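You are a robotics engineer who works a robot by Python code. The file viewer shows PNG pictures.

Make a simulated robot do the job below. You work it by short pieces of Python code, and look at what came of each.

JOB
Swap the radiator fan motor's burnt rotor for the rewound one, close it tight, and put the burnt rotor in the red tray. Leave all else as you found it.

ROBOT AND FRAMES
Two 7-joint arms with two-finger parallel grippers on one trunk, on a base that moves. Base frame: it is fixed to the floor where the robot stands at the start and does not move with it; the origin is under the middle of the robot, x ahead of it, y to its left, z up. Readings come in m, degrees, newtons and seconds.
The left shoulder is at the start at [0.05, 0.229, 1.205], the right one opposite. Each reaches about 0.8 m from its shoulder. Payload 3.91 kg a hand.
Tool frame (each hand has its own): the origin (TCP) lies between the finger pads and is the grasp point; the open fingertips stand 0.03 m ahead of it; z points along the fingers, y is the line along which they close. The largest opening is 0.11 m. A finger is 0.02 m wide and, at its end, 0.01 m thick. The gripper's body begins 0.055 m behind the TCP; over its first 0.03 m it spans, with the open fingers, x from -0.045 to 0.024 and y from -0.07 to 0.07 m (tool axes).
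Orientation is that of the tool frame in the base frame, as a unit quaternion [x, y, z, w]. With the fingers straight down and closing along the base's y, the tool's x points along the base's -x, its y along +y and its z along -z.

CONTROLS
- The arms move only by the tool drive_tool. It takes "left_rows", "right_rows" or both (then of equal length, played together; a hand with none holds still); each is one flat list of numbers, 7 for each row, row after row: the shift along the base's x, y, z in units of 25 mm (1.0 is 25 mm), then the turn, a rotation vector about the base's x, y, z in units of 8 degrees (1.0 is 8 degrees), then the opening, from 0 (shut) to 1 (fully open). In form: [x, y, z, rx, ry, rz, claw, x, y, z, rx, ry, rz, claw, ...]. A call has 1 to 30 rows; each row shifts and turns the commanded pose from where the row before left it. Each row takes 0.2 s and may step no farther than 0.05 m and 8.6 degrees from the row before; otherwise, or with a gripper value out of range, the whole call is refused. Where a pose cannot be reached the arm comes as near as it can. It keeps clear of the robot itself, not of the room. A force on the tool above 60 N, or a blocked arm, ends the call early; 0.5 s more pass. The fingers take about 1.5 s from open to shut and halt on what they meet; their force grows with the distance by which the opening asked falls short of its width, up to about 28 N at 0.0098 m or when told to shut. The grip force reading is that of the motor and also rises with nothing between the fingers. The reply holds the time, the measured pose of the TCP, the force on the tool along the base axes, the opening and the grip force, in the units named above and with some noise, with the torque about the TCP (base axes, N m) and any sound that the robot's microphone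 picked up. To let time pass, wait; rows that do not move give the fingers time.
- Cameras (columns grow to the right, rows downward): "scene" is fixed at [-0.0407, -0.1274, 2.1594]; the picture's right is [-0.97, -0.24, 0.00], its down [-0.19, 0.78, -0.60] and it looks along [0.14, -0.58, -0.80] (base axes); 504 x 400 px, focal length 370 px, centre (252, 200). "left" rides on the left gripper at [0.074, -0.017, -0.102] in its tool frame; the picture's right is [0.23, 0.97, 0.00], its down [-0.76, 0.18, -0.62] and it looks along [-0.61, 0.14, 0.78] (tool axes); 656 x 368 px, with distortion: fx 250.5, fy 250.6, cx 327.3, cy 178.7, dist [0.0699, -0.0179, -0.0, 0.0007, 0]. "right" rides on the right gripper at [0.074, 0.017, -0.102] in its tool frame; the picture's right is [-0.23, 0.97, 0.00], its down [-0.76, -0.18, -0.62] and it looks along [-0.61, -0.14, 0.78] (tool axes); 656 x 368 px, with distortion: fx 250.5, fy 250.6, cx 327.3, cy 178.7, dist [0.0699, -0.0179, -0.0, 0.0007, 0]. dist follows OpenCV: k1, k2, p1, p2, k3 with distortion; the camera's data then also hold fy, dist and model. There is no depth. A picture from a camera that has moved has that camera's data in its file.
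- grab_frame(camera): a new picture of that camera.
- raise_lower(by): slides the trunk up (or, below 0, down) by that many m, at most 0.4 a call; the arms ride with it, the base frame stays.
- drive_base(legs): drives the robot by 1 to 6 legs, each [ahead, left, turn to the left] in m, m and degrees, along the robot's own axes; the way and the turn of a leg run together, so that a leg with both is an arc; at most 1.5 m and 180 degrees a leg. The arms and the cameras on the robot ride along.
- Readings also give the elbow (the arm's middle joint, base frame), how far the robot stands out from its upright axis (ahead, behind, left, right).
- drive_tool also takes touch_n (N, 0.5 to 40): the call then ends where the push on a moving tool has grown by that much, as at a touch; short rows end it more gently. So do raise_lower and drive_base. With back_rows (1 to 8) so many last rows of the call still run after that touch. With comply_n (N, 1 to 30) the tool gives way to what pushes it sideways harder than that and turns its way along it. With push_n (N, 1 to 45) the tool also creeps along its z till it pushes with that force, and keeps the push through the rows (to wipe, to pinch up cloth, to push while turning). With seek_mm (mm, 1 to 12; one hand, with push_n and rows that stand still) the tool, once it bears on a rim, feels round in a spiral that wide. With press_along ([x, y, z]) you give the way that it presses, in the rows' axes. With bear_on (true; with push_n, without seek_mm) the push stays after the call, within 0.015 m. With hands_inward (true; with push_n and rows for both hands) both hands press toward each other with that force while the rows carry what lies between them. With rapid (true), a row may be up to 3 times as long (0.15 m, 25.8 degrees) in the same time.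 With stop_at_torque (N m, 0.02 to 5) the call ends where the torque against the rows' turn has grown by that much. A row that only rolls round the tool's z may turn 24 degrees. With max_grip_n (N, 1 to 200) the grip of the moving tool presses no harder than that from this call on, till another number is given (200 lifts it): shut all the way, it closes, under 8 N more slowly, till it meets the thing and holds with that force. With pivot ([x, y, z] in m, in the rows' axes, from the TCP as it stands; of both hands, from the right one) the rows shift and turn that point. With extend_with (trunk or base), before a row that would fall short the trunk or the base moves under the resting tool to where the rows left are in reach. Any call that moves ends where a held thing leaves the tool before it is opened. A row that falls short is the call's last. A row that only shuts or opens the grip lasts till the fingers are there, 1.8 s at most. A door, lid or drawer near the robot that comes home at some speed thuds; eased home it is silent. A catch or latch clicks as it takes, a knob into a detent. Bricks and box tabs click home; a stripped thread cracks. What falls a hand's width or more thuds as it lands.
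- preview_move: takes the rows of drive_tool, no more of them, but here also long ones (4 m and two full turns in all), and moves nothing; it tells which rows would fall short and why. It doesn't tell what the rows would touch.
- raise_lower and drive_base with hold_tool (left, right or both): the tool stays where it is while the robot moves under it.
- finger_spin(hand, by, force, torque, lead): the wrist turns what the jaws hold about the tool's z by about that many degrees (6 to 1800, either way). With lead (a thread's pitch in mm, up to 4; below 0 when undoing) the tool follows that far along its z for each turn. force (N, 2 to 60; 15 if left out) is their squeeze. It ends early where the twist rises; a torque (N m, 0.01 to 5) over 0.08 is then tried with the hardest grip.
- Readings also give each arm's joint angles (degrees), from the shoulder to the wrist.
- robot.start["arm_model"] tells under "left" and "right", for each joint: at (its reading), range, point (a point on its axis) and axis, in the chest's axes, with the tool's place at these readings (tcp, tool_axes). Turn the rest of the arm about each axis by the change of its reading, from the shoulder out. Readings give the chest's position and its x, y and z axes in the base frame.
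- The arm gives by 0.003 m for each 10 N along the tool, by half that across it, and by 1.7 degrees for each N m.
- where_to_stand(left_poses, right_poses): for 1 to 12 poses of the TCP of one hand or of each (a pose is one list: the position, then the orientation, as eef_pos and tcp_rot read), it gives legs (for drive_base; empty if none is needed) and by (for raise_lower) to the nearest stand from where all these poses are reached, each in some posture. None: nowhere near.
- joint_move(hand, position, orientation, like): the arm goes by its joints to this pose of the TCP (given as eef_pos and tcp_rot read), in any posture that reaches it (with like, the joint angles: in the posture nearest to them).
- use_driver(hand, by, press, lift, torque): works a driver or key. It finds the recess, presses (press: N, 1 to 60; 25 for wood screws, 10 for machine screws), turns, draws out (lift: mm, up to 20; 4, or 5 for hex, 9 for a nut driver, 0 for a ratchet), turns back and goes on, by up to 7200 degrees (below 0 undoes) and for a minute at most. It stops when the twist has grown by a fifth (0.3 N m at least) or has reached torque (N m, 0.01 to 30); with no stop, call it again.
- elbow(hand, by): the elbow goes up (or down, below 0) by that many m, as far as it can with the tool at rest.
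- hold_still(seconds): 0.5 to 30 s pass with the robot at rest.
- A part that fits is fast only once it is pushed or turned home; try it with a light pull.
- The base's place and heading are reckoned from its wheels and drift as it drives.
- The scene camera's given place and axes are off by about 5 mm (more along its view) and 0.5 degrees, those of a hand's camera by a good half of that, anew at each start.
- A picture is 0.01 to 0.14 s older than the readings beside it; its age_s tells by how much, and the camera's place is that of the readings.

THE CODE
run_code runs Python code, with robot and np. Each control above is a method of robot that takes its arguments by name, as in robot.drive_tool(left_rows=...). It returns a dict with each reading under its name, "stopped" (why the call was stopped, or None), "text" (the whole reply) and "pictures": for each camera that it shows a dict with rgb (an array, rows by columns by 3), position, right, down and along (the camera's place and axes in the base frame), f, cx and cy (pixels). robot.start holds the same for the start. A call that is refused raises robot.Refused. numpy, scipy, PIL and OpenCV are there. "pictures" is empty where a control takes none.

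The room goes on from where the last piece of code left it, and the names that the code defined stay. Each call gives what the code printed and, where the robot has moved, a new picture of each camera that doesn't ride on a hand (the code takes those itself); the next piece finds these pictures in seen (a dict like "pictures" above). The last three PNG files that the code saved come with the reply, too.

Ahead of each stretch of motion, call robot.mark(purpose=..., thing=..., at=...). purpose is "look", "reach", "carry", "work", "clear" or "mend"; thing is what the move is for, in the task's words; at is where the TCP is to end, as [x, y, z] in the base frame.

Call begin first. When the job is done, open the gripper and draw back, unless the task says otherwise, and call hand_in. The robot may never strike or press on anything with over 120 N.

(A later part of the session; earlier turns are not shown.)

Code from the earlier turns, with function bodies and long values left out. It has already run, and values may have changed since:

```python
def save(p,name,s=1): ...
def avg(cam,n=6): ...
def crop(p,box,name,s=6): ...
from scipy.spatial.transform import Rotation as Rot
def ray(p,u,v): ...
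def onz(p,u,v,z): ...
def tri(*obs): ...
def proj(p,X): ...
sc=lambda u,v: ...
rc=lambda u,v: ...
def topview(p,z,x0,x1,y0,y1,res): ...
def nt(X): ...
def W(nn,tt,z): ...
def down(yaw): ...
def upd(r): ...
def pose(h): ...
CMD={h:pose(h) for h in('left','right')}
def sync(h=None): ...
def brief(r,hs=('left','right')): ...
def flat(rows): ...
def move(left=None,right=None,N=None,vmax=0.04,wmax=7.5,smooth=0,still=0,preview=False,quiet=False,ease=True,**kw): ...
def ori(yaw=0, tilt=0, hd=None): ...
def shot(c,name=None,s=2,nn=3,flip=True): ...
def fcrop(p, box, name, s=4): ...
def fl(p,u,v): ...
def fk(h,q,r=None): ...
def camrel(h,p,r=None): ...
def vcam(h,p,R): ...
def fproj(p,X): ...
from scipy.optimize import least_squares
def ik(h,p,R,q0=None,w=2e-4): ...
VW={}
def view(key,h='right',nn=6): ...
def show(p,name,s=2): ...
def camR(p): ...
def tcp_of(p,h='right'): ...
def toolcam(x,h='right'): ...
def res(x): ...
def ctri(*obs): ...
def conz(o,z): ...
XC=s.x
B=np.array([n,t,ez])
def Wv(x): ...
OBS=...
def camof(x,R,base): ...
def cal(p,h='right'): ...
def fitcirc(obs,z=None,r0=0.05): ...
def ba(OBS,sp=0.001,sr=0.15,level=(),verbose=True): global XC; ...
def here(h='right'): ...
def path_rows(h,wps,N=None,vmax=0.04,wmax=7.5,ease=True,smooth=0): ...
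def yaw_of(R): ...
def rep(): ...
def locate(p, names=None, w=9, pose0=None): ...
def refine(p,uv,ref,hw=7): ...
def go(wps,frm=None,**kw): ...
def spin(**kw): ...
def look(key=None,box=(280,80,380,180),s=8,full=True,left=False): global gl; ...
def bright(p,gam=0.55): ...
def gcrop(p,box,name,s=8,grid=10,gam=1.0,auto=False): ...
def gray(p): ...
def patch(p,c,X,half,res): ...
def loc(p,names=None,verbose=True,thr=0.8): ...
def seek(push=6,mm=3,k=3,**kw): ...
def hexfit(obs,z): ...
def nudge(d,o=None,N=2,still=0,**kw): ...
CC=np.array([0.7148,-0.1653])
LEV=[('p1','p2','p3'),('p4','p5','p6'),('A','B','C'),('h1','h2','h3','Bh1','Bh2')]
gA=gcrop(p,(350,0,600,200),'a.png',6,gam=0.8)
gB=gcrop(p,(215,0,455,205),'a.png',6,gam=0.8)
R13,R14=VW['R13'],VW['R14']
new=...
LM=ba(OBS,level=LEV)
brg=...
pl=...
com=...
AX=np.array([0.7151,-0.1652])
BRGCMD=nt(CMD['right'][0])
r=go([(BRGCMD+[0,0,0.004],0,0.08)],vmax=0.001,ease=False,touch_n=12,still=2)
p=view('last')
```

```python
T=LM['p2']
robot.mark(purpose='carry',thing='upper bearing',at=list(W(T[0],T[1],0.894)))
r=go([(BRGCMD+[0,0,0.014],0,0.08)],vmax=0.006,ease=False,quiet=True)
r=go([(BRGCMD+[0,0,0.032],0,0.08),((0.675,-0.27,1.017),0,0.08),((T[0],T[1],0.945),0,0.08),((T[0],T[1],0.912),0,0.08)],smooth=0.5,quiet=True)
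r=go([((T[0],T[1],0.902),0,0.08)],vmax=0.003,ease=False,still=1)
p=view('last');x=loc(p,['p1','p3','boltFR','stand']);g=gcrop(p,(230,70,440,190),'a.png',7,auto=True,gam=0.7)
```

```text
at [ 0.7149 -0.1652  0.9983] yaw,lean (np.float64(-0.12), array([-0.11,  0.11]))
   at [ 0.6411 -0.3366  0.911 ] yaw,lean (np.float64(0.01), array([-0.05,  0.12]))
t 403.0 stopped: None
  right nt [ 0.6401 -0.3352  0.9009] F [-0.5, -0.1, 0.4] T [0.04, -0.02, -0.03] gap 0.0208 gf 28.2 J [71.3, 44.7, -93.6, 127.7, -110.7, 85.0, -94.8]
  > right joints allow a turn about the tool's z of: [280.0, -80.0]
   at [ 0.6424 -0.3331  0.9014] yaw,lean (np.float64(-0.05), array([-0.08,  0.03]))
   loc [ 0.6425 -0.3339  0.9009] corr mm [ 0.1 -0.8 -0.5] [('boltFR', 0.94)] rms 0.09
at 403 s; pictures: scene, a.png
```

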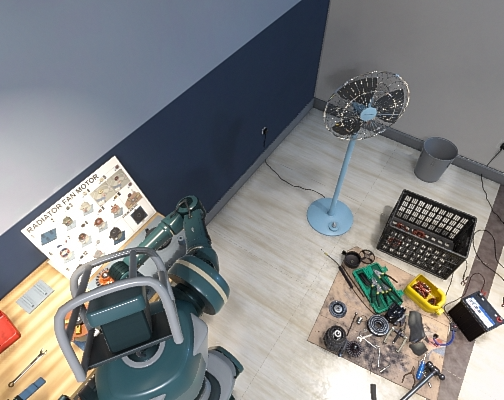

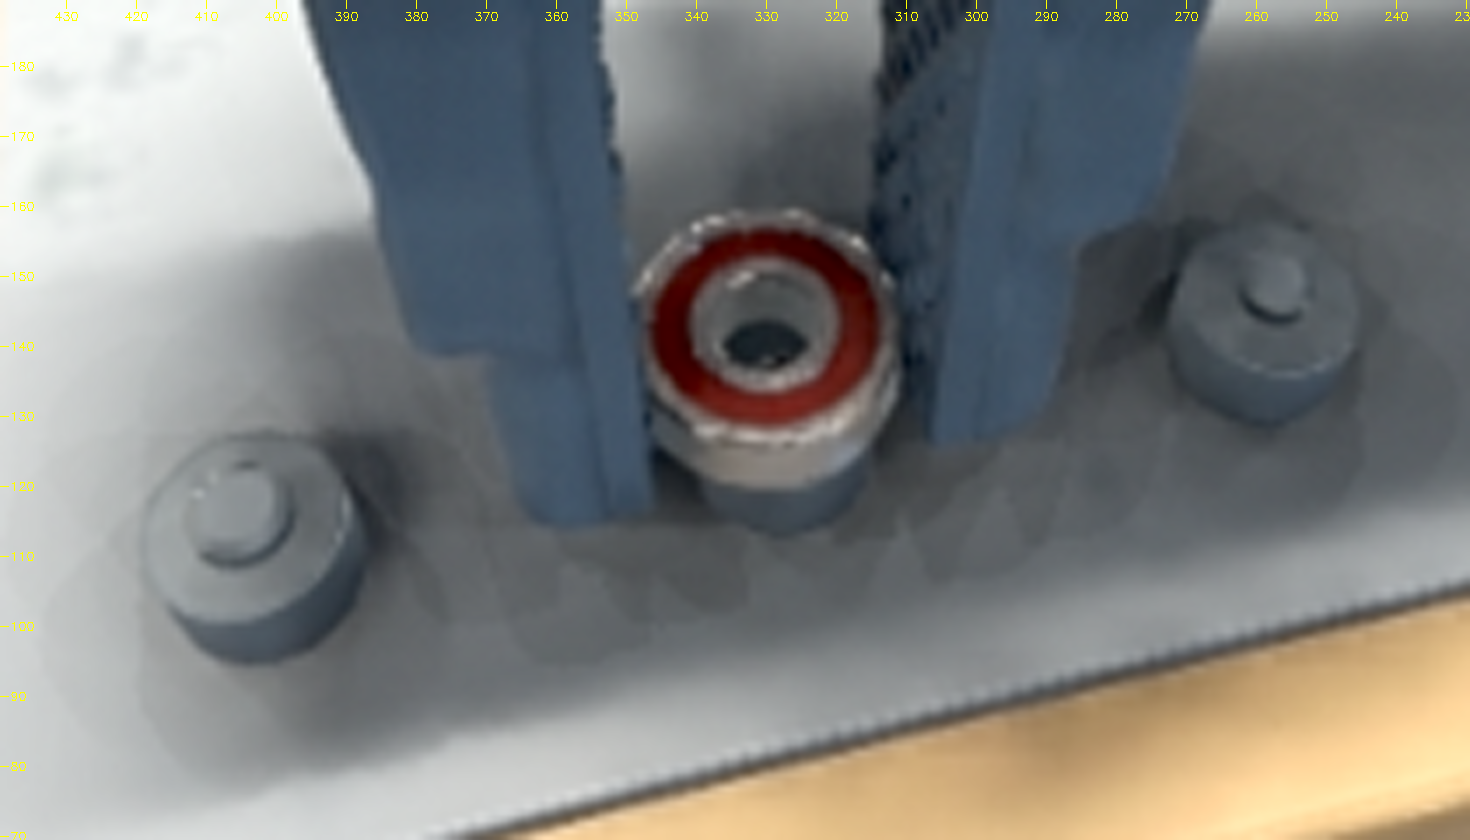

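```python
def pnp(p,obs,sp=0.0015,sr=0.1):
    x0,R0=tcp_of(p)
    def f(x):
        cc=camof(x0+x[:3],Rot.from_rotvec(x[3:])*R0,p)
        return np.r_[np.ravel([(proj(cc,Wv(X))[0]-np.array(o[1:]))/0.4 for X,o in obs]),x[:3]/sp,x[3:]/np.radians(sr)]
    s=least_squares(f,np.zeros(6),x_scale=0.001);p['pose']=(x0+s.x[:3],Rot.from_rotvec(s.x[3:])*R0)
    print('   pnp',nt(p['pose'][0]),'corr',(B@s.x[:3]*1000).round(1),'res',(s.fun[:-6]*0.4).round(1));return nt(p['pose'][0])
x=pnp(p,[(LM['p1'],g(237,507)),(LM['p3'],g(1277,280))])
print(LM['p2'],nt(CMD['right'][0]))
def intool(o,z):
    oo,d=ray(toolcam(XC),*o[1:]);return oo+d*(z-oo[2])/d[2]
print(intool(g(766,324),0.0229))
```

```text
pnp [ 0.6414 -0.3342  0.9009] corr [-1.  -1.1 -0.5] res [-0.  -0.1 -0.   0. ]
[ 0.6421 -0.3358  0.8664] [ 0.6421 -0.3358  0.902 ]
[-0.0003  0.      0.0229]
at 403 s; pictures: none, as the robot has not moved
```

```python
c=nt(CMD['right'][0]);tg=c[:2]+[0.0002,-0.0011]
r=go([((*tg,0.900),0,0.08),((*tg,0.890),0,0.08)],vmax=0.0015,ease=False,touch_n=4)
p=view('brgpark');g=gcrop(p,(230,70,440,190),'a.png',7,auto=True,gam=0.7)
```

```text
t 405.2 stopped: stopped in row 8 (right hand): the force on the tool changed by as much as was asked; the commanded pose now lies on the row's line, as far along as the tool got
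  right nt [ 0.6407 -0.3368  0.895 ] F [-0.5, -0.1, 0.7] T [0.02, 0.0, 0.01] gap 0.0208 gf 28.1 J [70.6, 45.0, -94.2, 127.3, -111.8, 84.3, -95.3]
  > right joints allow a turn about the tool's z of: [280.0, -80.0]
  > stopped in row 8 (right hand): the force on the tool changed by as much as was asked; the commanded pose now lies on the row's line, as far along as the tool got
   at [ 0.642  -0.336   0.8947] yaw,lean (np.float64(-0.13), array([-0.04,  0.09]))
at 405 s; pictures: scene, a.png
```

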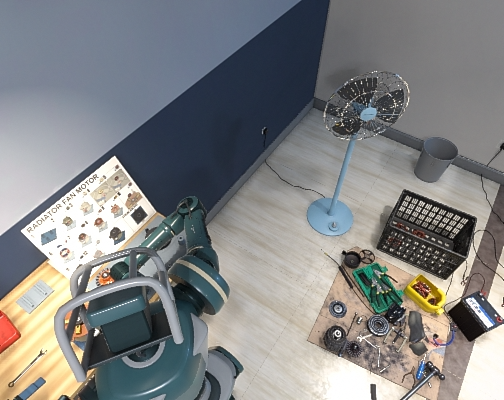

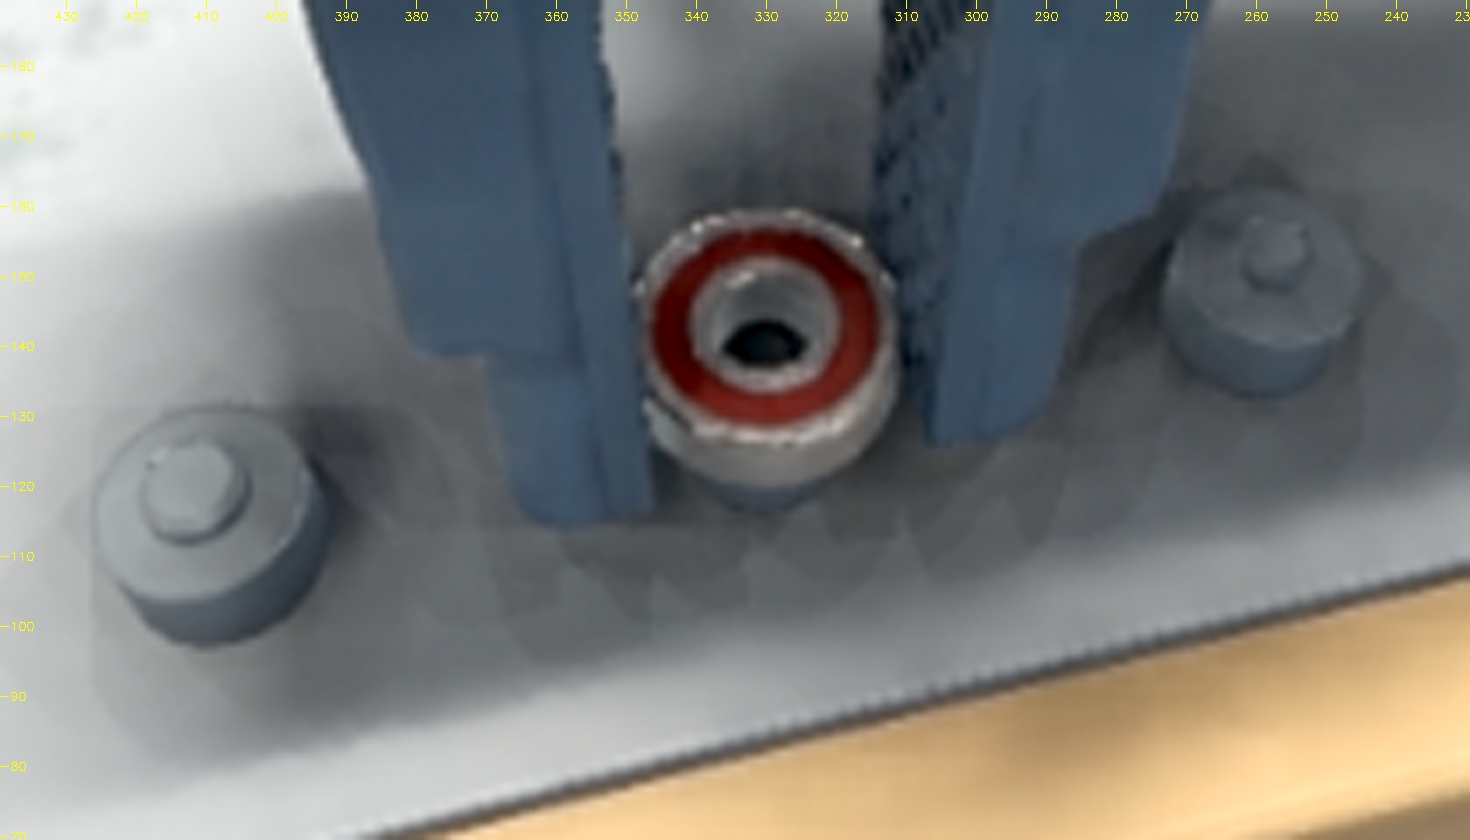

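```python
BRGPARK=nt(CMD['right'][0]).copy();x=BRGPARK
robot.mark(purpose='clear',thing='upper bearing',at=list(W(x[0],x[1],0.92)))
r=go([(None,None,0.28)],N=1,quiet=True)
PC=np.array([0.7148,-0.1653])
robot.mark(purpose='reach',thing='brush plate',at=list(W(*PC,0.971)))
r=go([((x[0],x[1],0.935),0,0.28),((0.66,-0.29,1.02),-15,0.55),((*PC,1.025),-45,0.935),((*PC,1.002),-45,0.935)],smooth=0.5,still=1)
p=view('R15');loc(p);show(p,'b.png');g=gcrop(p,(190,0,480,215),'a.png',5,gam=0.8)
```

```text
at [ 0.642  -0.336   0.8947] yaw,lean (np.float64(-0.14), array([-0.04,  0.1 ]))
t 408.2 stopped: None
  right nt [ 0.7129 -0.1641  1.0019] F [-0.3, 0.7, -0.1] T [0.0, 0.0, 0.0] gap 0.1026 gf 0.2 J [83.3, 10.3, -84.3, 97.5, -96.0, 95.5, -48.0]
  > right joints allow a turn about the tool's z of: [220.0, -120.0]
   at [ 0.7143 -0.165   1.0024] yaw,lean (np.float64(-44.62), array([ 0.04, -0.16]))
   loc [ 0.714  -0.1646  1.0022] corr mm [-0.4  0.4 -0.2] [('p1', 0.93)] rms 0.17
at 408 s; pictures: scene, b.png, a.png
```

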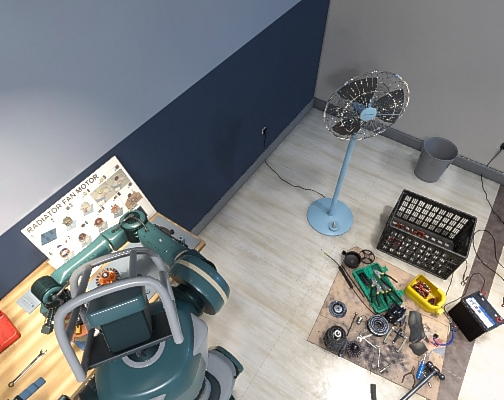

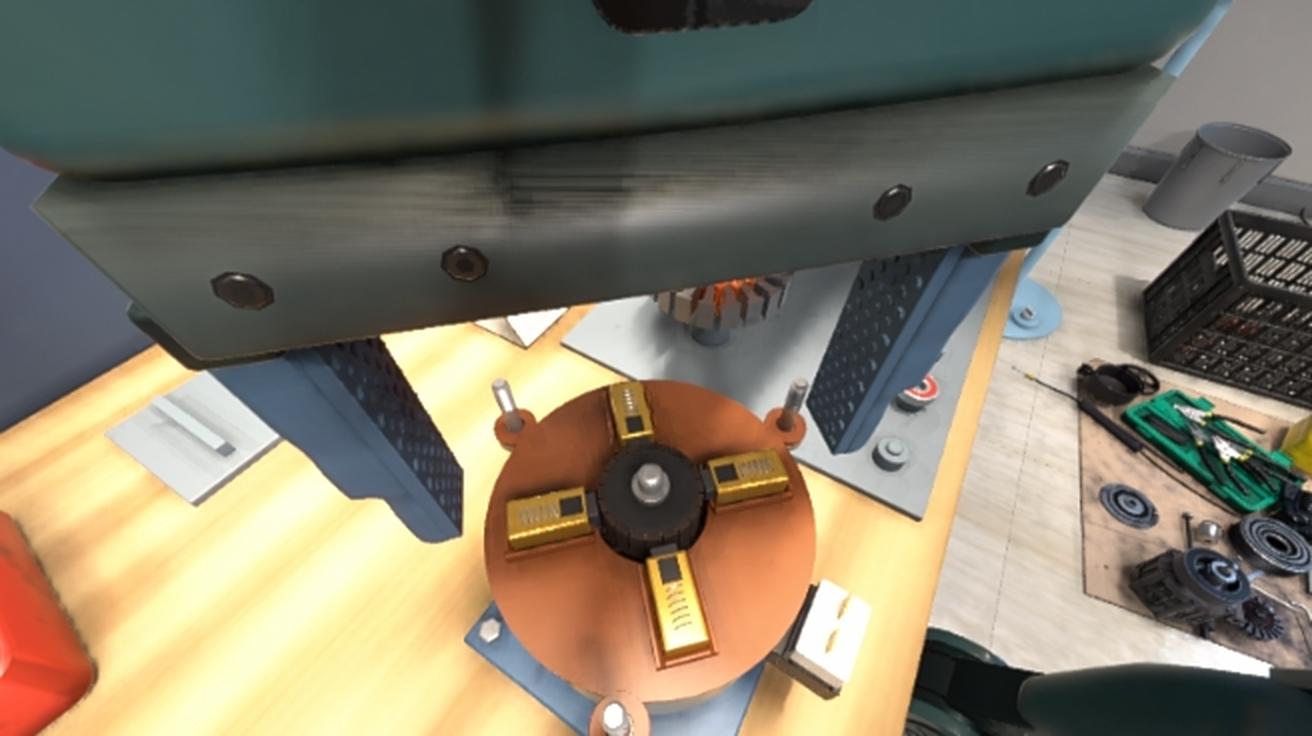

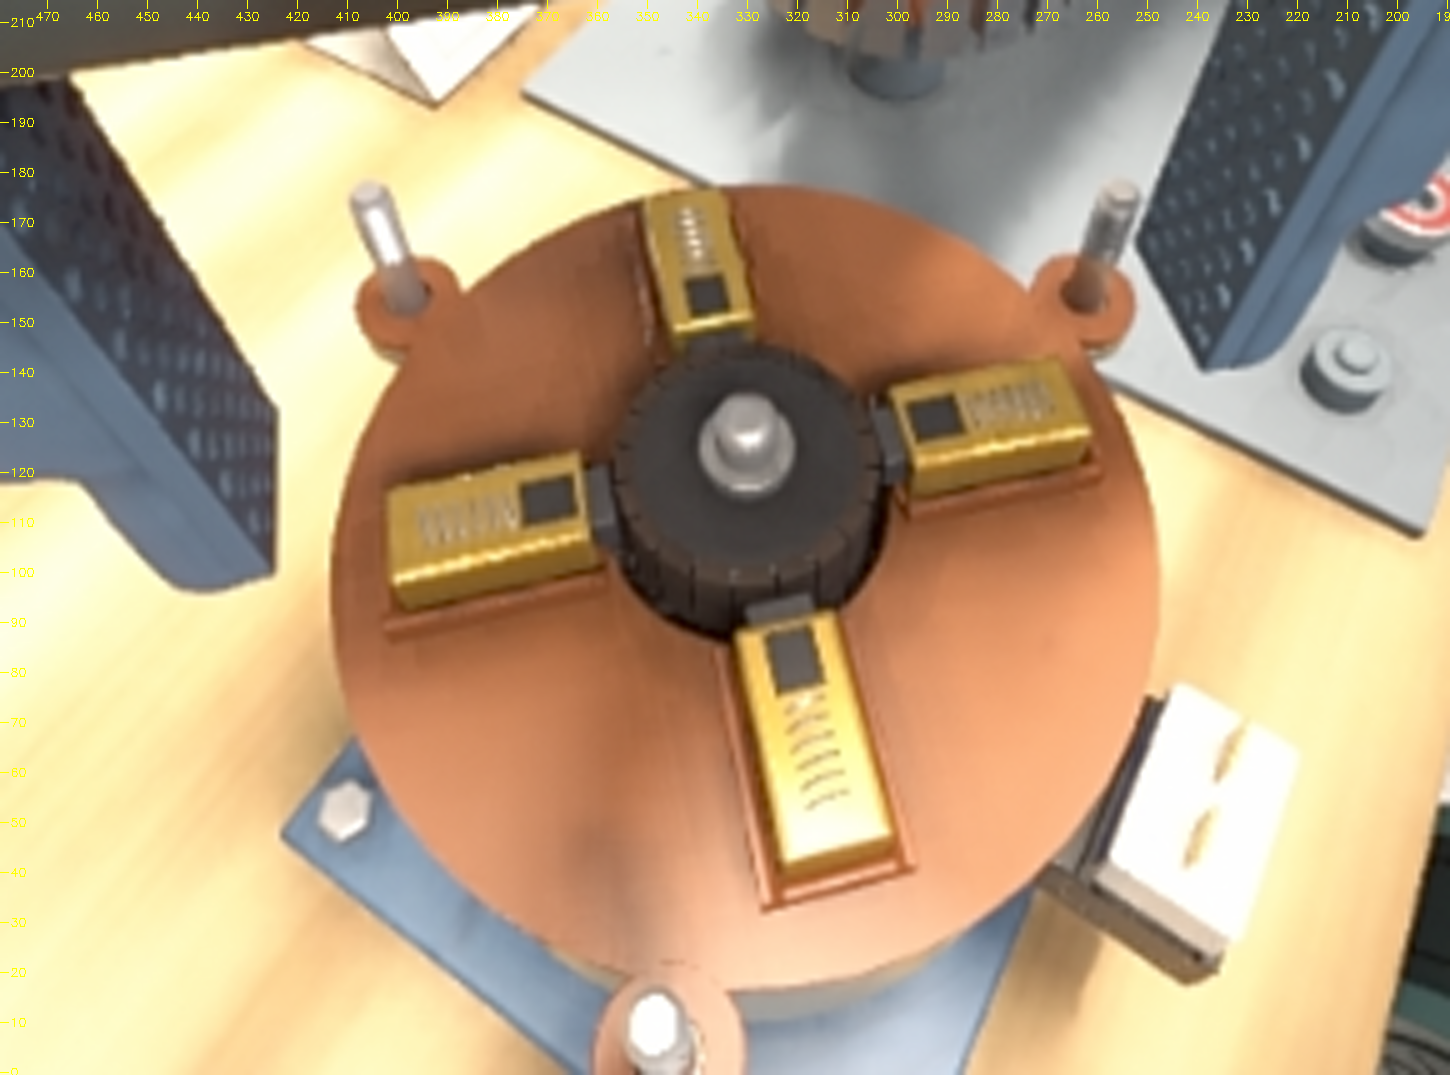

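```python
R15=VW['R15']
for k,uv in dict(C=(369,193),A=(1121,190),B=(655,1018),shaft=(745,413),p1=(1356,350),lA1=(733,627),lA2=(836,611),lA3=(781,862),rA1=(888,381),rA2=(908,459),rA3=(1091,430),rA4=(1061,358),fr1=(672,334),fr2=(753,321),fl1=(582,452)).items(): OBS[k].append(g(*uv))
LM=ba(OBS,level=LEV)
for k in['shaft','A','B','C','rA3','rA4','lA3']: print(k,LM[k],(LM[k][:2]-CC).round(4))
pl2=[g(*a) for a in [(330,590),(350,460),(480,283),(560,230),(780,185),(900,205),(1020,280),(1140,450),(1160,570),(1140,710),(1020,895),(880,972),(560,955),(420,845),(355,735)]]
print('plate',fitcirc(pl+pl2))
g1=gcrop(R13,(360,5,425,75),'a.png',16,gam=1.0)
g2=gcrop(R14,(335,30,395,90),'b.png',16,gam=1.0)
```

```text
view [ 0.6596 -0.4088  1.0377] [ 0.1 -0.2 -0.1] [-0.03  0.05 -0.09]
view [ 0.669  -0.3016  1.0382] [-0.  -0.4 -0.8] [-0.02 -0.06 -0.08]
view [ 0.6875 -0.2177  1.0092] [ 1.  -0.6  1. ] [-0.07  0.07 -0.06]
view [ 0.692  -0.2214  0.9886] [-0.2  0.3 -0.2] [-0.04 -0.01 -0.06]
view [ 0.6425 -0.4261  0.9073] [ 0.6  0.4 -0.6] [ 0.04 -0.03 -0.22]
view [ 0.7135 -0.168   1.0048] [-1.4 -0.6  1. ] [-0.06  0.07  0.19]
view [ 0.7134 -0.1647  1.0073] [ 0.   0.1 -0.4] [0.   0.04 0.14]
view [ 0.7138 -0.1641  1.0025] [-0.5  0.9  0.1] [ 0.11 -0.11  0.05]
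view [ 0.7202 -0.2364  1.0154] [ 0.2 -0.1  0.3] [ 0.   -0.13  0.03]
rms 0.42915670676968154 XC [-0.0035 -0.0018  0.0033] [ 0.2527 -0.1189  0.0643] [ 0.0192  0.001  -0.0003]
shaft [ 0.715  -0.1653  0.9634] [0.0002 0.    ]
A [ 0.6898 -0.2205  0.9667] [-0.025  -0.0552]
B [ 0.6888 -0.11    0.9668] [-0.026   0.0553]
C [ 0.7755 -0.1653  0.9664] [ 0.0607 -0.    ]
rA3 [ 0.679  -0.1928  0.9523] [-0.0358 -0.0275]
rA4 [ 0.6871 -0.2008  0.9523] [-0.0277 -0.0355]
lA3 [ 0.6874 -0.129   0.951 ] [-0.0274  0.0363]
plate (array([ 0.7148, -0.1653,  0.0553,  0.9399]), 0.00041)
at 408 s; pictures: a.png, b.png
```

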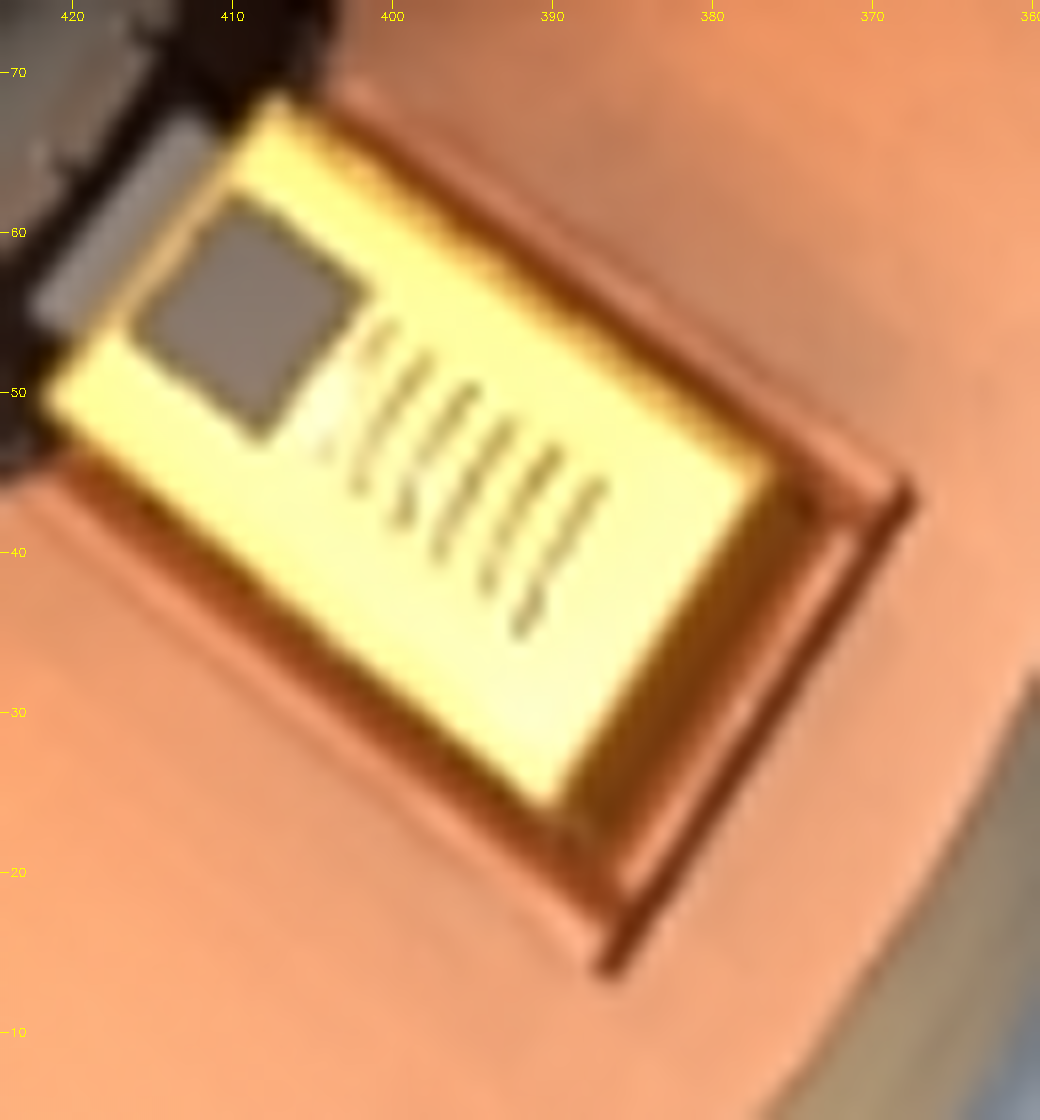

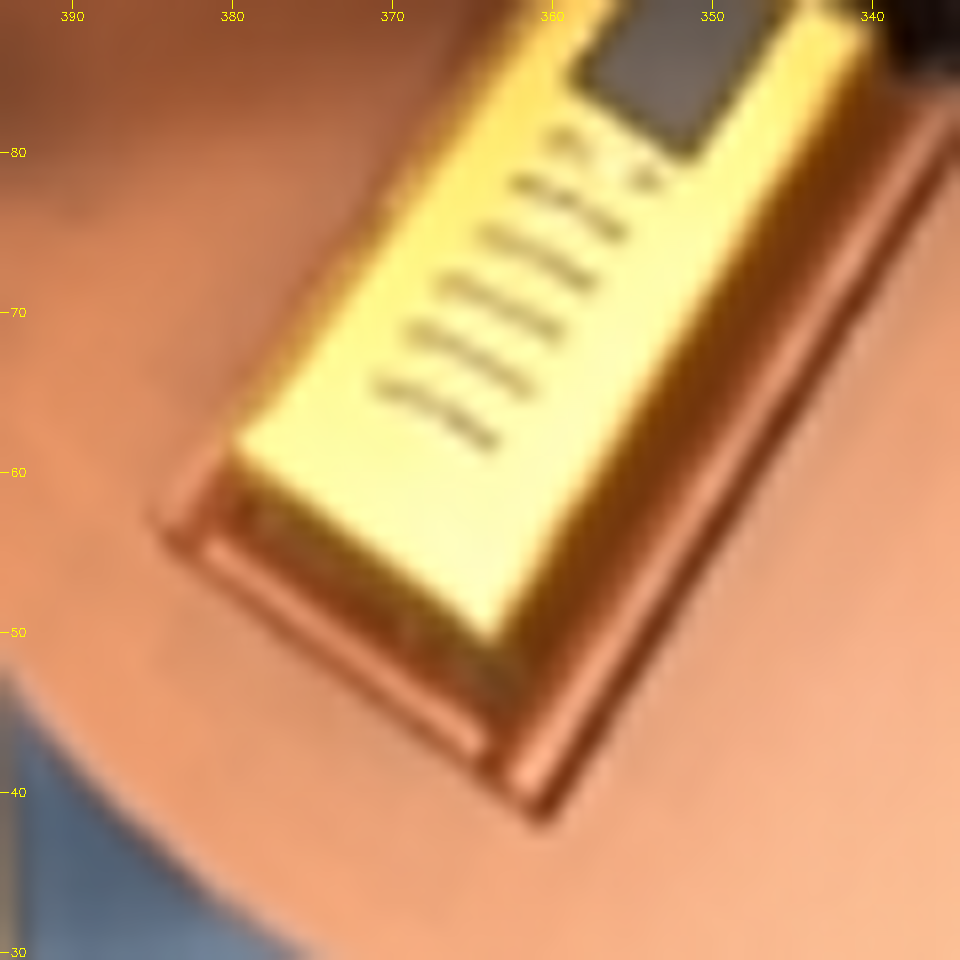

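```python
r=go([((PC[0]+0.0003,PC[1]-0.0003,0.976),-45,0.935)],vmax=0.008,touch_n=4,quiet=True)
if not r['stopped']: r=go([((PC[0]+0.0003,PC[1]-0.0003,0.966),-45,0.935)],vmax=0.001,ease=False,touch_n=3)
print(r['stopped'])
p=view('R16');loc(p);show(p,'b.png');g=gcrop(p,(190,0,480,215),'a.png',5,gam=0.8);gl=gcrop(avg('left',4),(220,20,400,170),'c.png',6)
```

```text
at [ 0.714  -0.1652  0.9758] yaw,lean (np.float64(-44.62), array([-0.04, -0.08]))
t 412.2 stopped: stopped in row 9 (right hand): the force on the tool changed by as much as was asked; the commanded pose now lies on the row's line, as far along as the tool got
  right nt [ 0.7136 -0.1663  0.9711] F [-0.6, -0.2, 0.6] T [0.02, -0.02, -0.01] gap 0.1026 gf 0.0 J [80.5, 10.7, -86.9, 97.3, -99.1, 92.6, -48.4]
  > right joints allow a turn about the tool's z of: [230.0, -120.0]
  > stopped in row 9 (right hand): the force on the tool changed by as much as was asked; the commanded pose now lies on the row's line, as far along as the tool got
   at [ 0.7137 -0.165   0.9715] yaw,lean (np.float64(-44.68), array([0.  , 0.02]))
stopped in row 9 (right hand): the force on the tool changed by as much as was asked; the commanded pose now lies on the row's line, as far along as the tool got
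   loc [ 0.7142 -0.1652  0.9715] corr mm [ 0.6 -0.1  0. ] [('p1', 0.97)] rms 0.12
at 412 s; pictures: scene, b.png, a.png, c.png
```

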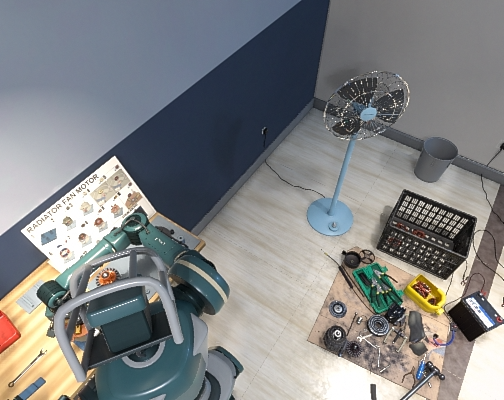

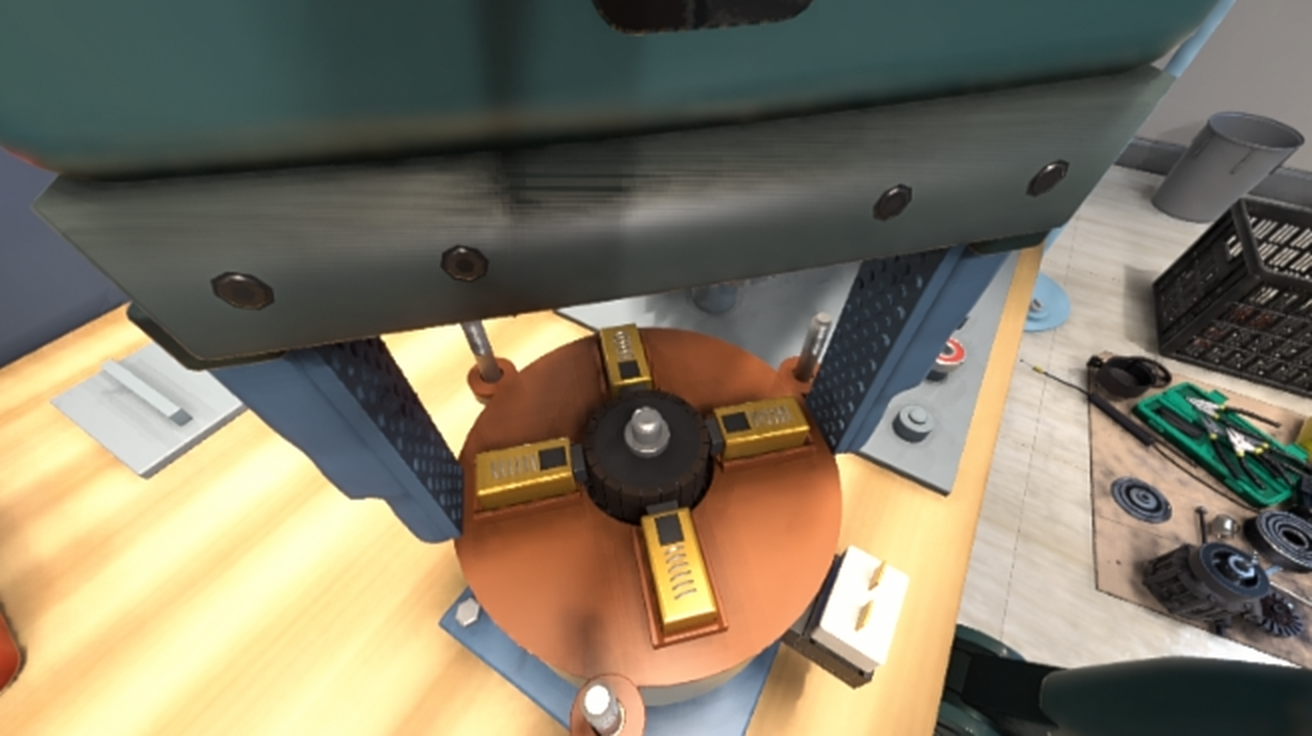

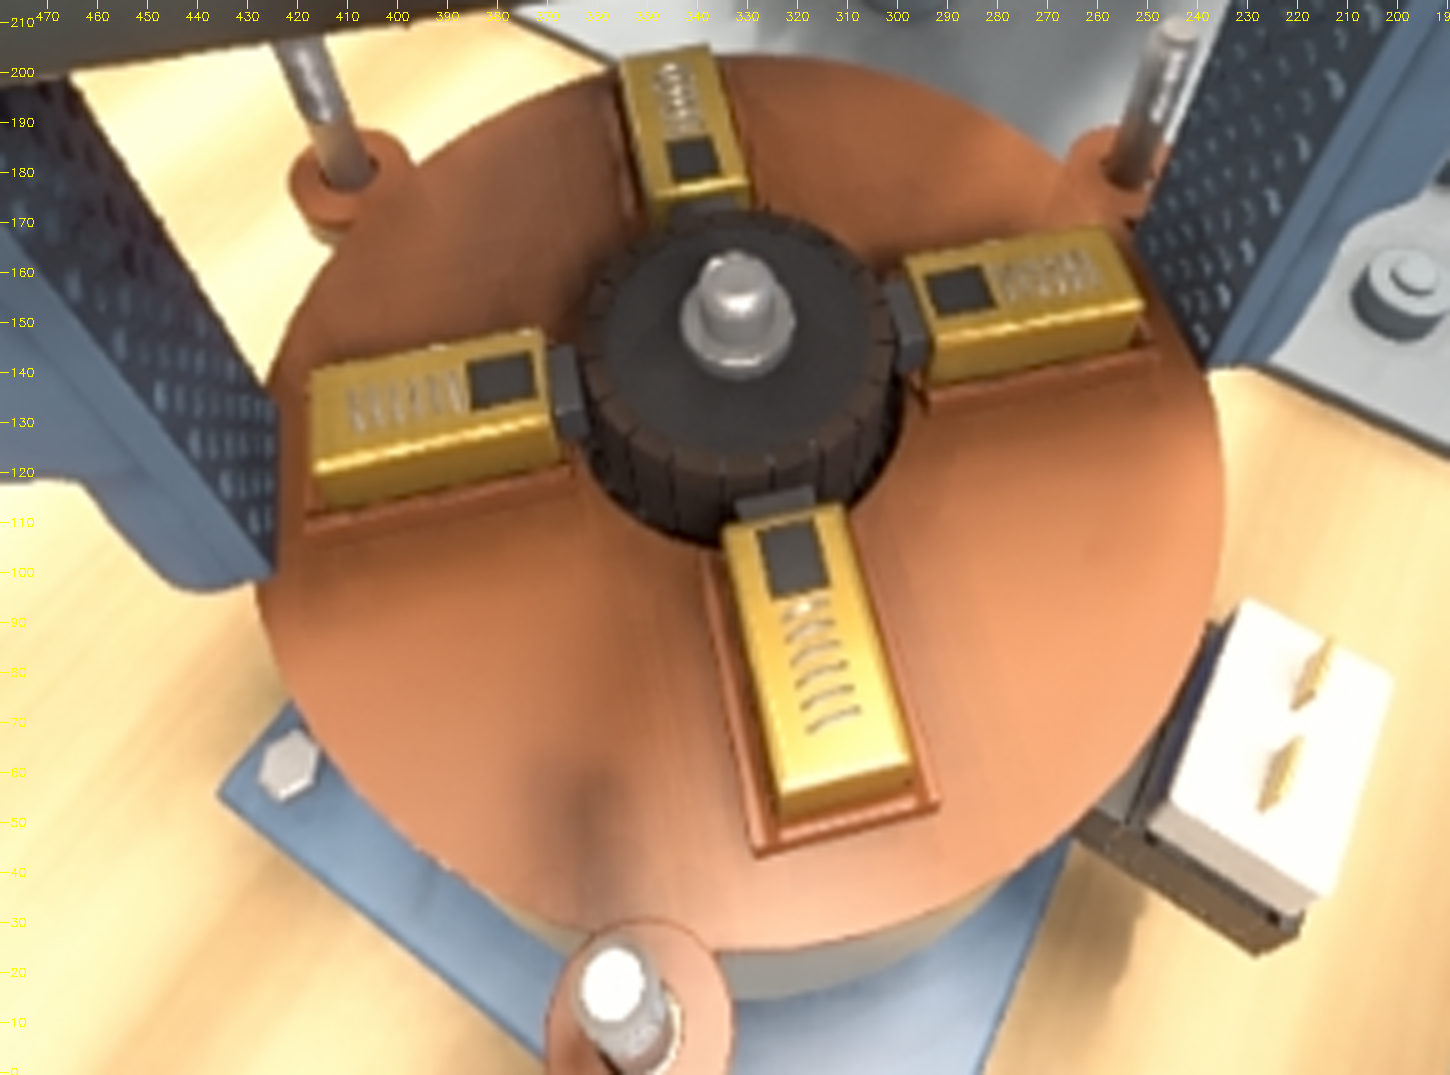

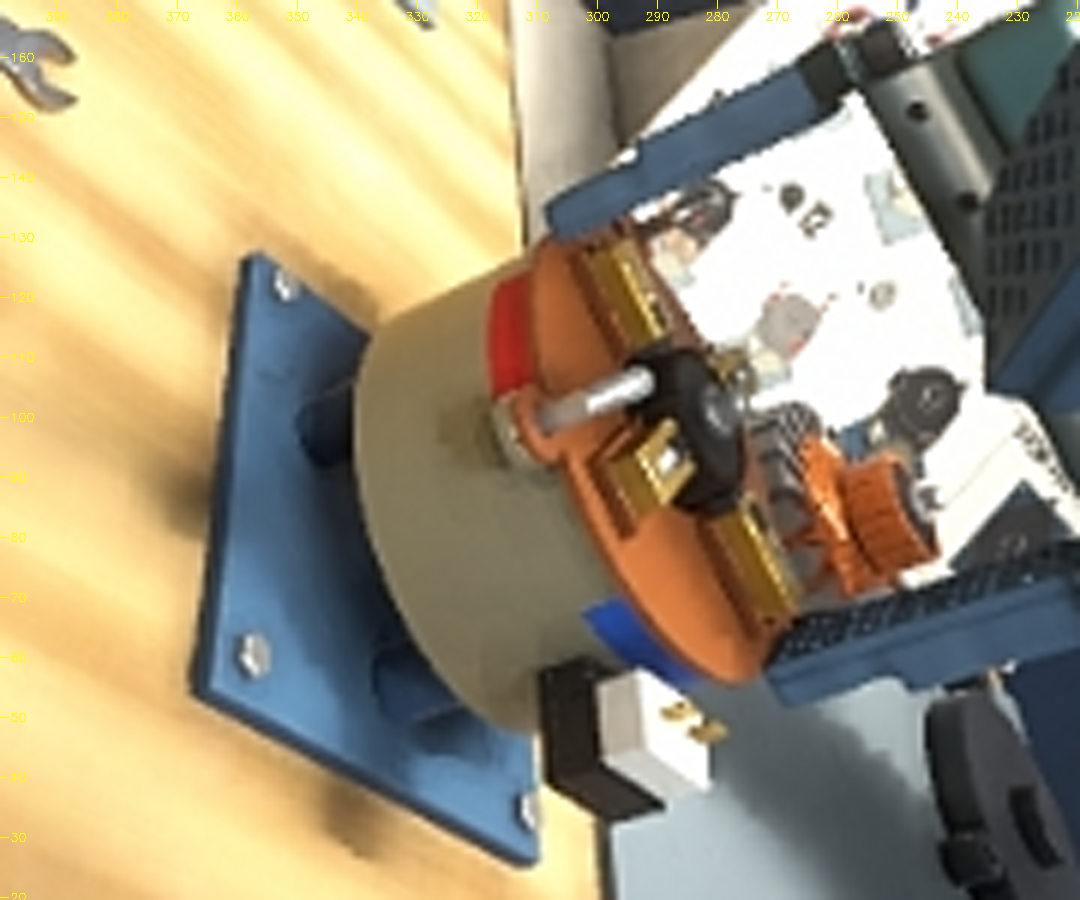

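```python
R16=VW['R16']
def circ_tool(obs,z=None,r=None):
    def f(x):
        zz=x[3] if z is None else z; rr=x[2] if r is None else r
        return [np.linalg.norm(intool(o,zz)[:2]-x[:2])-rr for o in obs]
    s=least_squares(f,[0,0,r or 0.02,z or 0.03],x_scale=0.001);return s.x.round(4),round(float(np.sqrt(np.mean(s.fun**2))),5)
PLE=[(290,320),(335,250),(450,140),(560,85),(770,53),(900,72),(1030,135),(1215,420),(1225,520),(1205,620),(1130,740),(1030,860),(880,925),(750,948),(500,890),(400,830),(300,705),(262,610)]
print(circ_tool([g(*a) for a in PLE],r=0.0552))
r=nudge([0.0003,0.0002,-0.0014],N=2,still=2);print(r.get('right_mean force'))
```

```text
(array([-0.0013,  0.0008,  0.0552,  0.0313]), 0.00036)
t 413.0 stopped: None
  right nt [ 0.714  -0.1656  0.97  ] F [-1.0, -0.9, 7.4] T [-0.04, 0.07, 0.03] gap 0.1028 gf 0.0 J [80.5, 10.6, -86.9, 97.1, -99.2, 92.6, -48.6]
  > right joints allow a turn about the tool's z of: [230.0, -120.0]
   at [ 0.7142 -0.1647  0.9714] yaw,lean (np.float64(-44.65), array([0.04, 0.03]))
[-1.24, -0.73, 6.2]
at 413 s; pictures: scene
```

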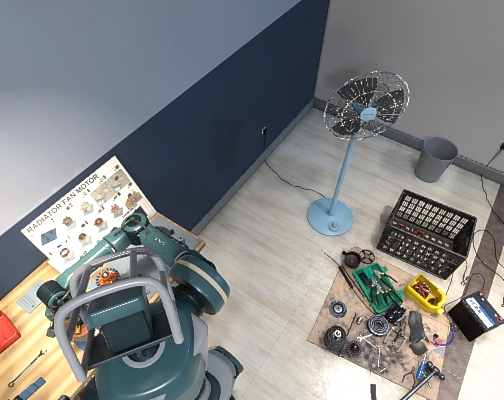

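```python
robot.mark(purpose='work',thing='brush plate',at=list(W(*PC,1.01)))
PG=0.805
r=nudge([0,0,0.0009],o=PG,N=2,still=3);print(r.get('right_mean force'))
p=view('R17');loc(p);g=gcrop(p,(190,0,480,215),'a.png',5,gam=0.8)
```

```text
t 414.6 stopped: None
  right nt [ 0.7141 -0.1655  0.9702] F [0.7, 1.6, 3.7] T [-0.01, 0.08, -0.07] gap 0.0943 gf 15.9 J [80.5, 10.6, -86.8, 97.1, -99.1, 92.6, -48.7]
  > right joints allow a turn about the tool's z of: [230.0, -120.0]
   at [ 0.7149 -0.1649  0.9711] yaw,lean (np.float64(-44.57), array([ 0.02, -0.09]))
[-0.04, 1.46, 4.68]
   loc [ 0.7147 -0.1648  0.9711] corr mm [-0.2  0.1 -0.1] [('p1', 0.97)] rms 0.06
at 415 s; pictures: scene, a.png
```

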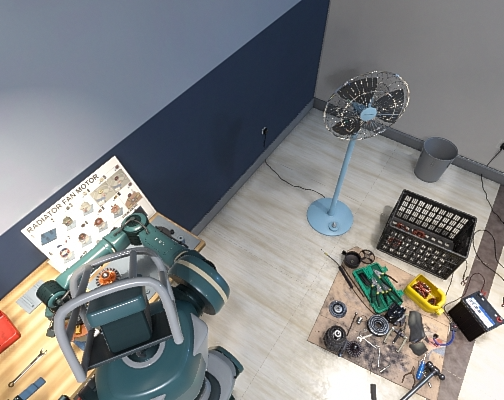

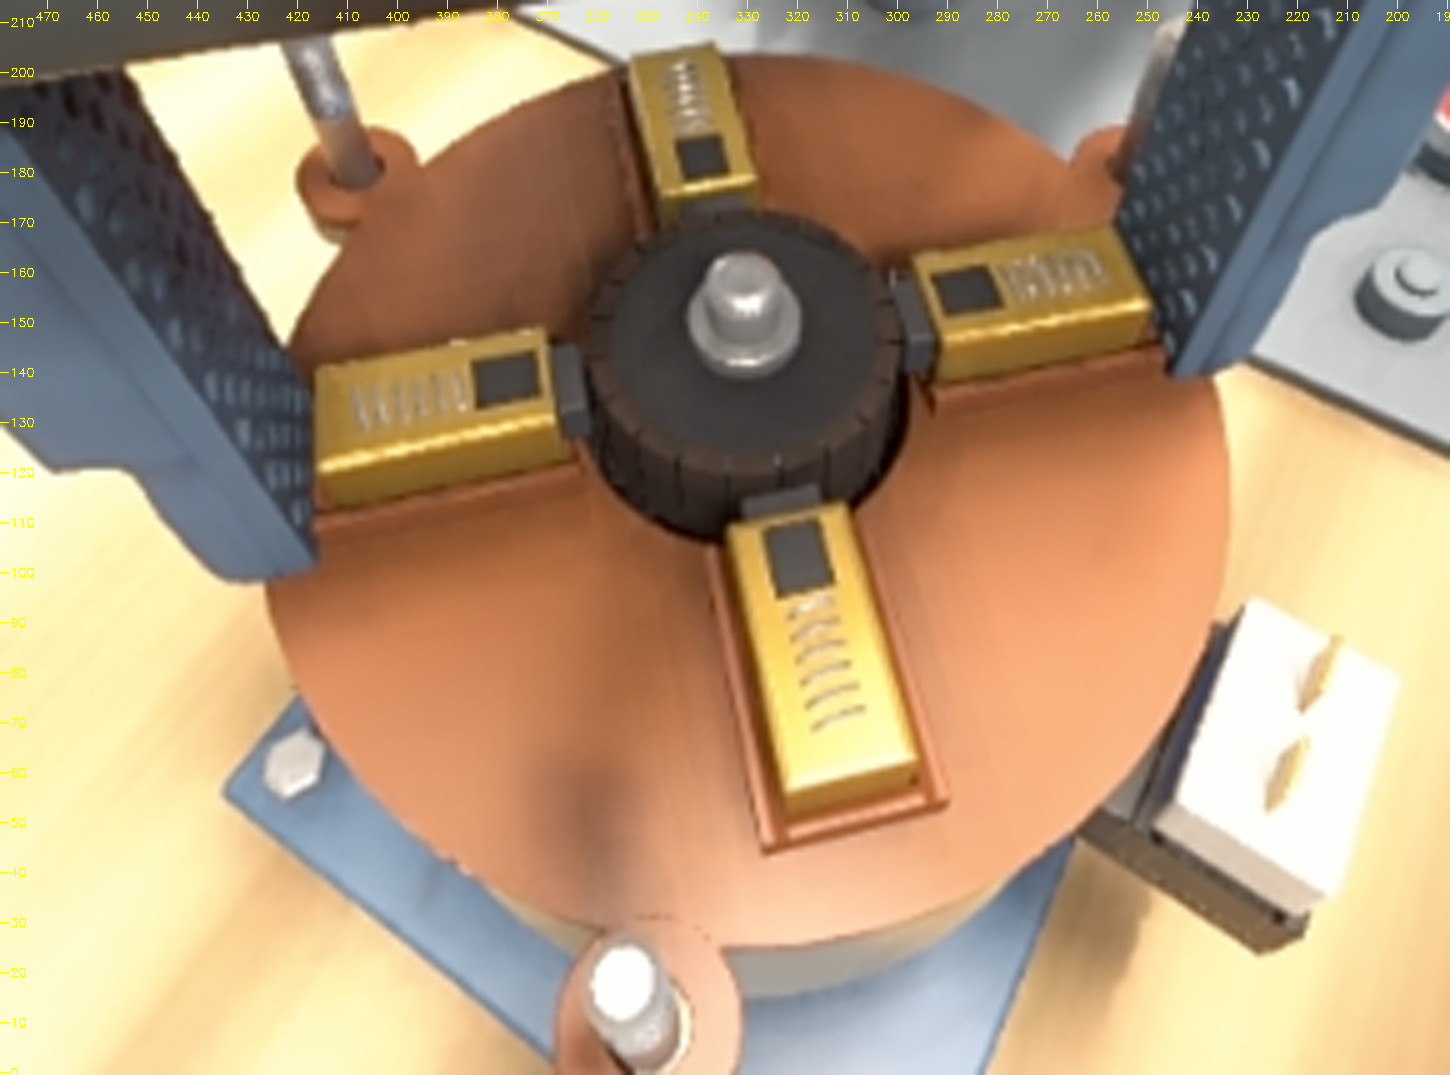

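```python
PLCMD=nt(CMD['right'][0]).copy();print(PLCMD)
r=go([(PLCMD+[0,0,0.009],-45,PG)],vmax=0.0015,ease=False,touch_n=12,still=2);print(r.get('right_mean force'))
p=view('last');loc(p);g=gcrop(p,(190,0,480,215),'a.png',5,gam=0.8);gl=gcrop(avg('left',4),(220,20,400,170),'c.png',6)
```

```text
[ 0.714  -0.1648  0.971 ]
t 416.6 stopped: None
  right nt [ 0.7135 -0.1653  0.9779] F [-0.1, 1.0, -1.2] T [0.05, -0.02, 0.06] gap 0.0943 gf 16.4 J [81.2, 10.6, -86.2, 97.2, -98.3, 93.2, -48.2]
  > right joints allow a turn about the tool's z of: [220.0, -120.0]
   at [ 0.7156 -0.166   0.9784] yaw,lean (np.float64(-44.97), array([-0.11, -0.02]))
[0.22, 1.0, -1.09]
   loc [ 0.7152 -0.1653  0.978 ] corr mm [-0.4  0.7 -0.4] [('p1', 0.97)] rms 0.21
at 417 s; pictures: scene, a.png, c.png
```

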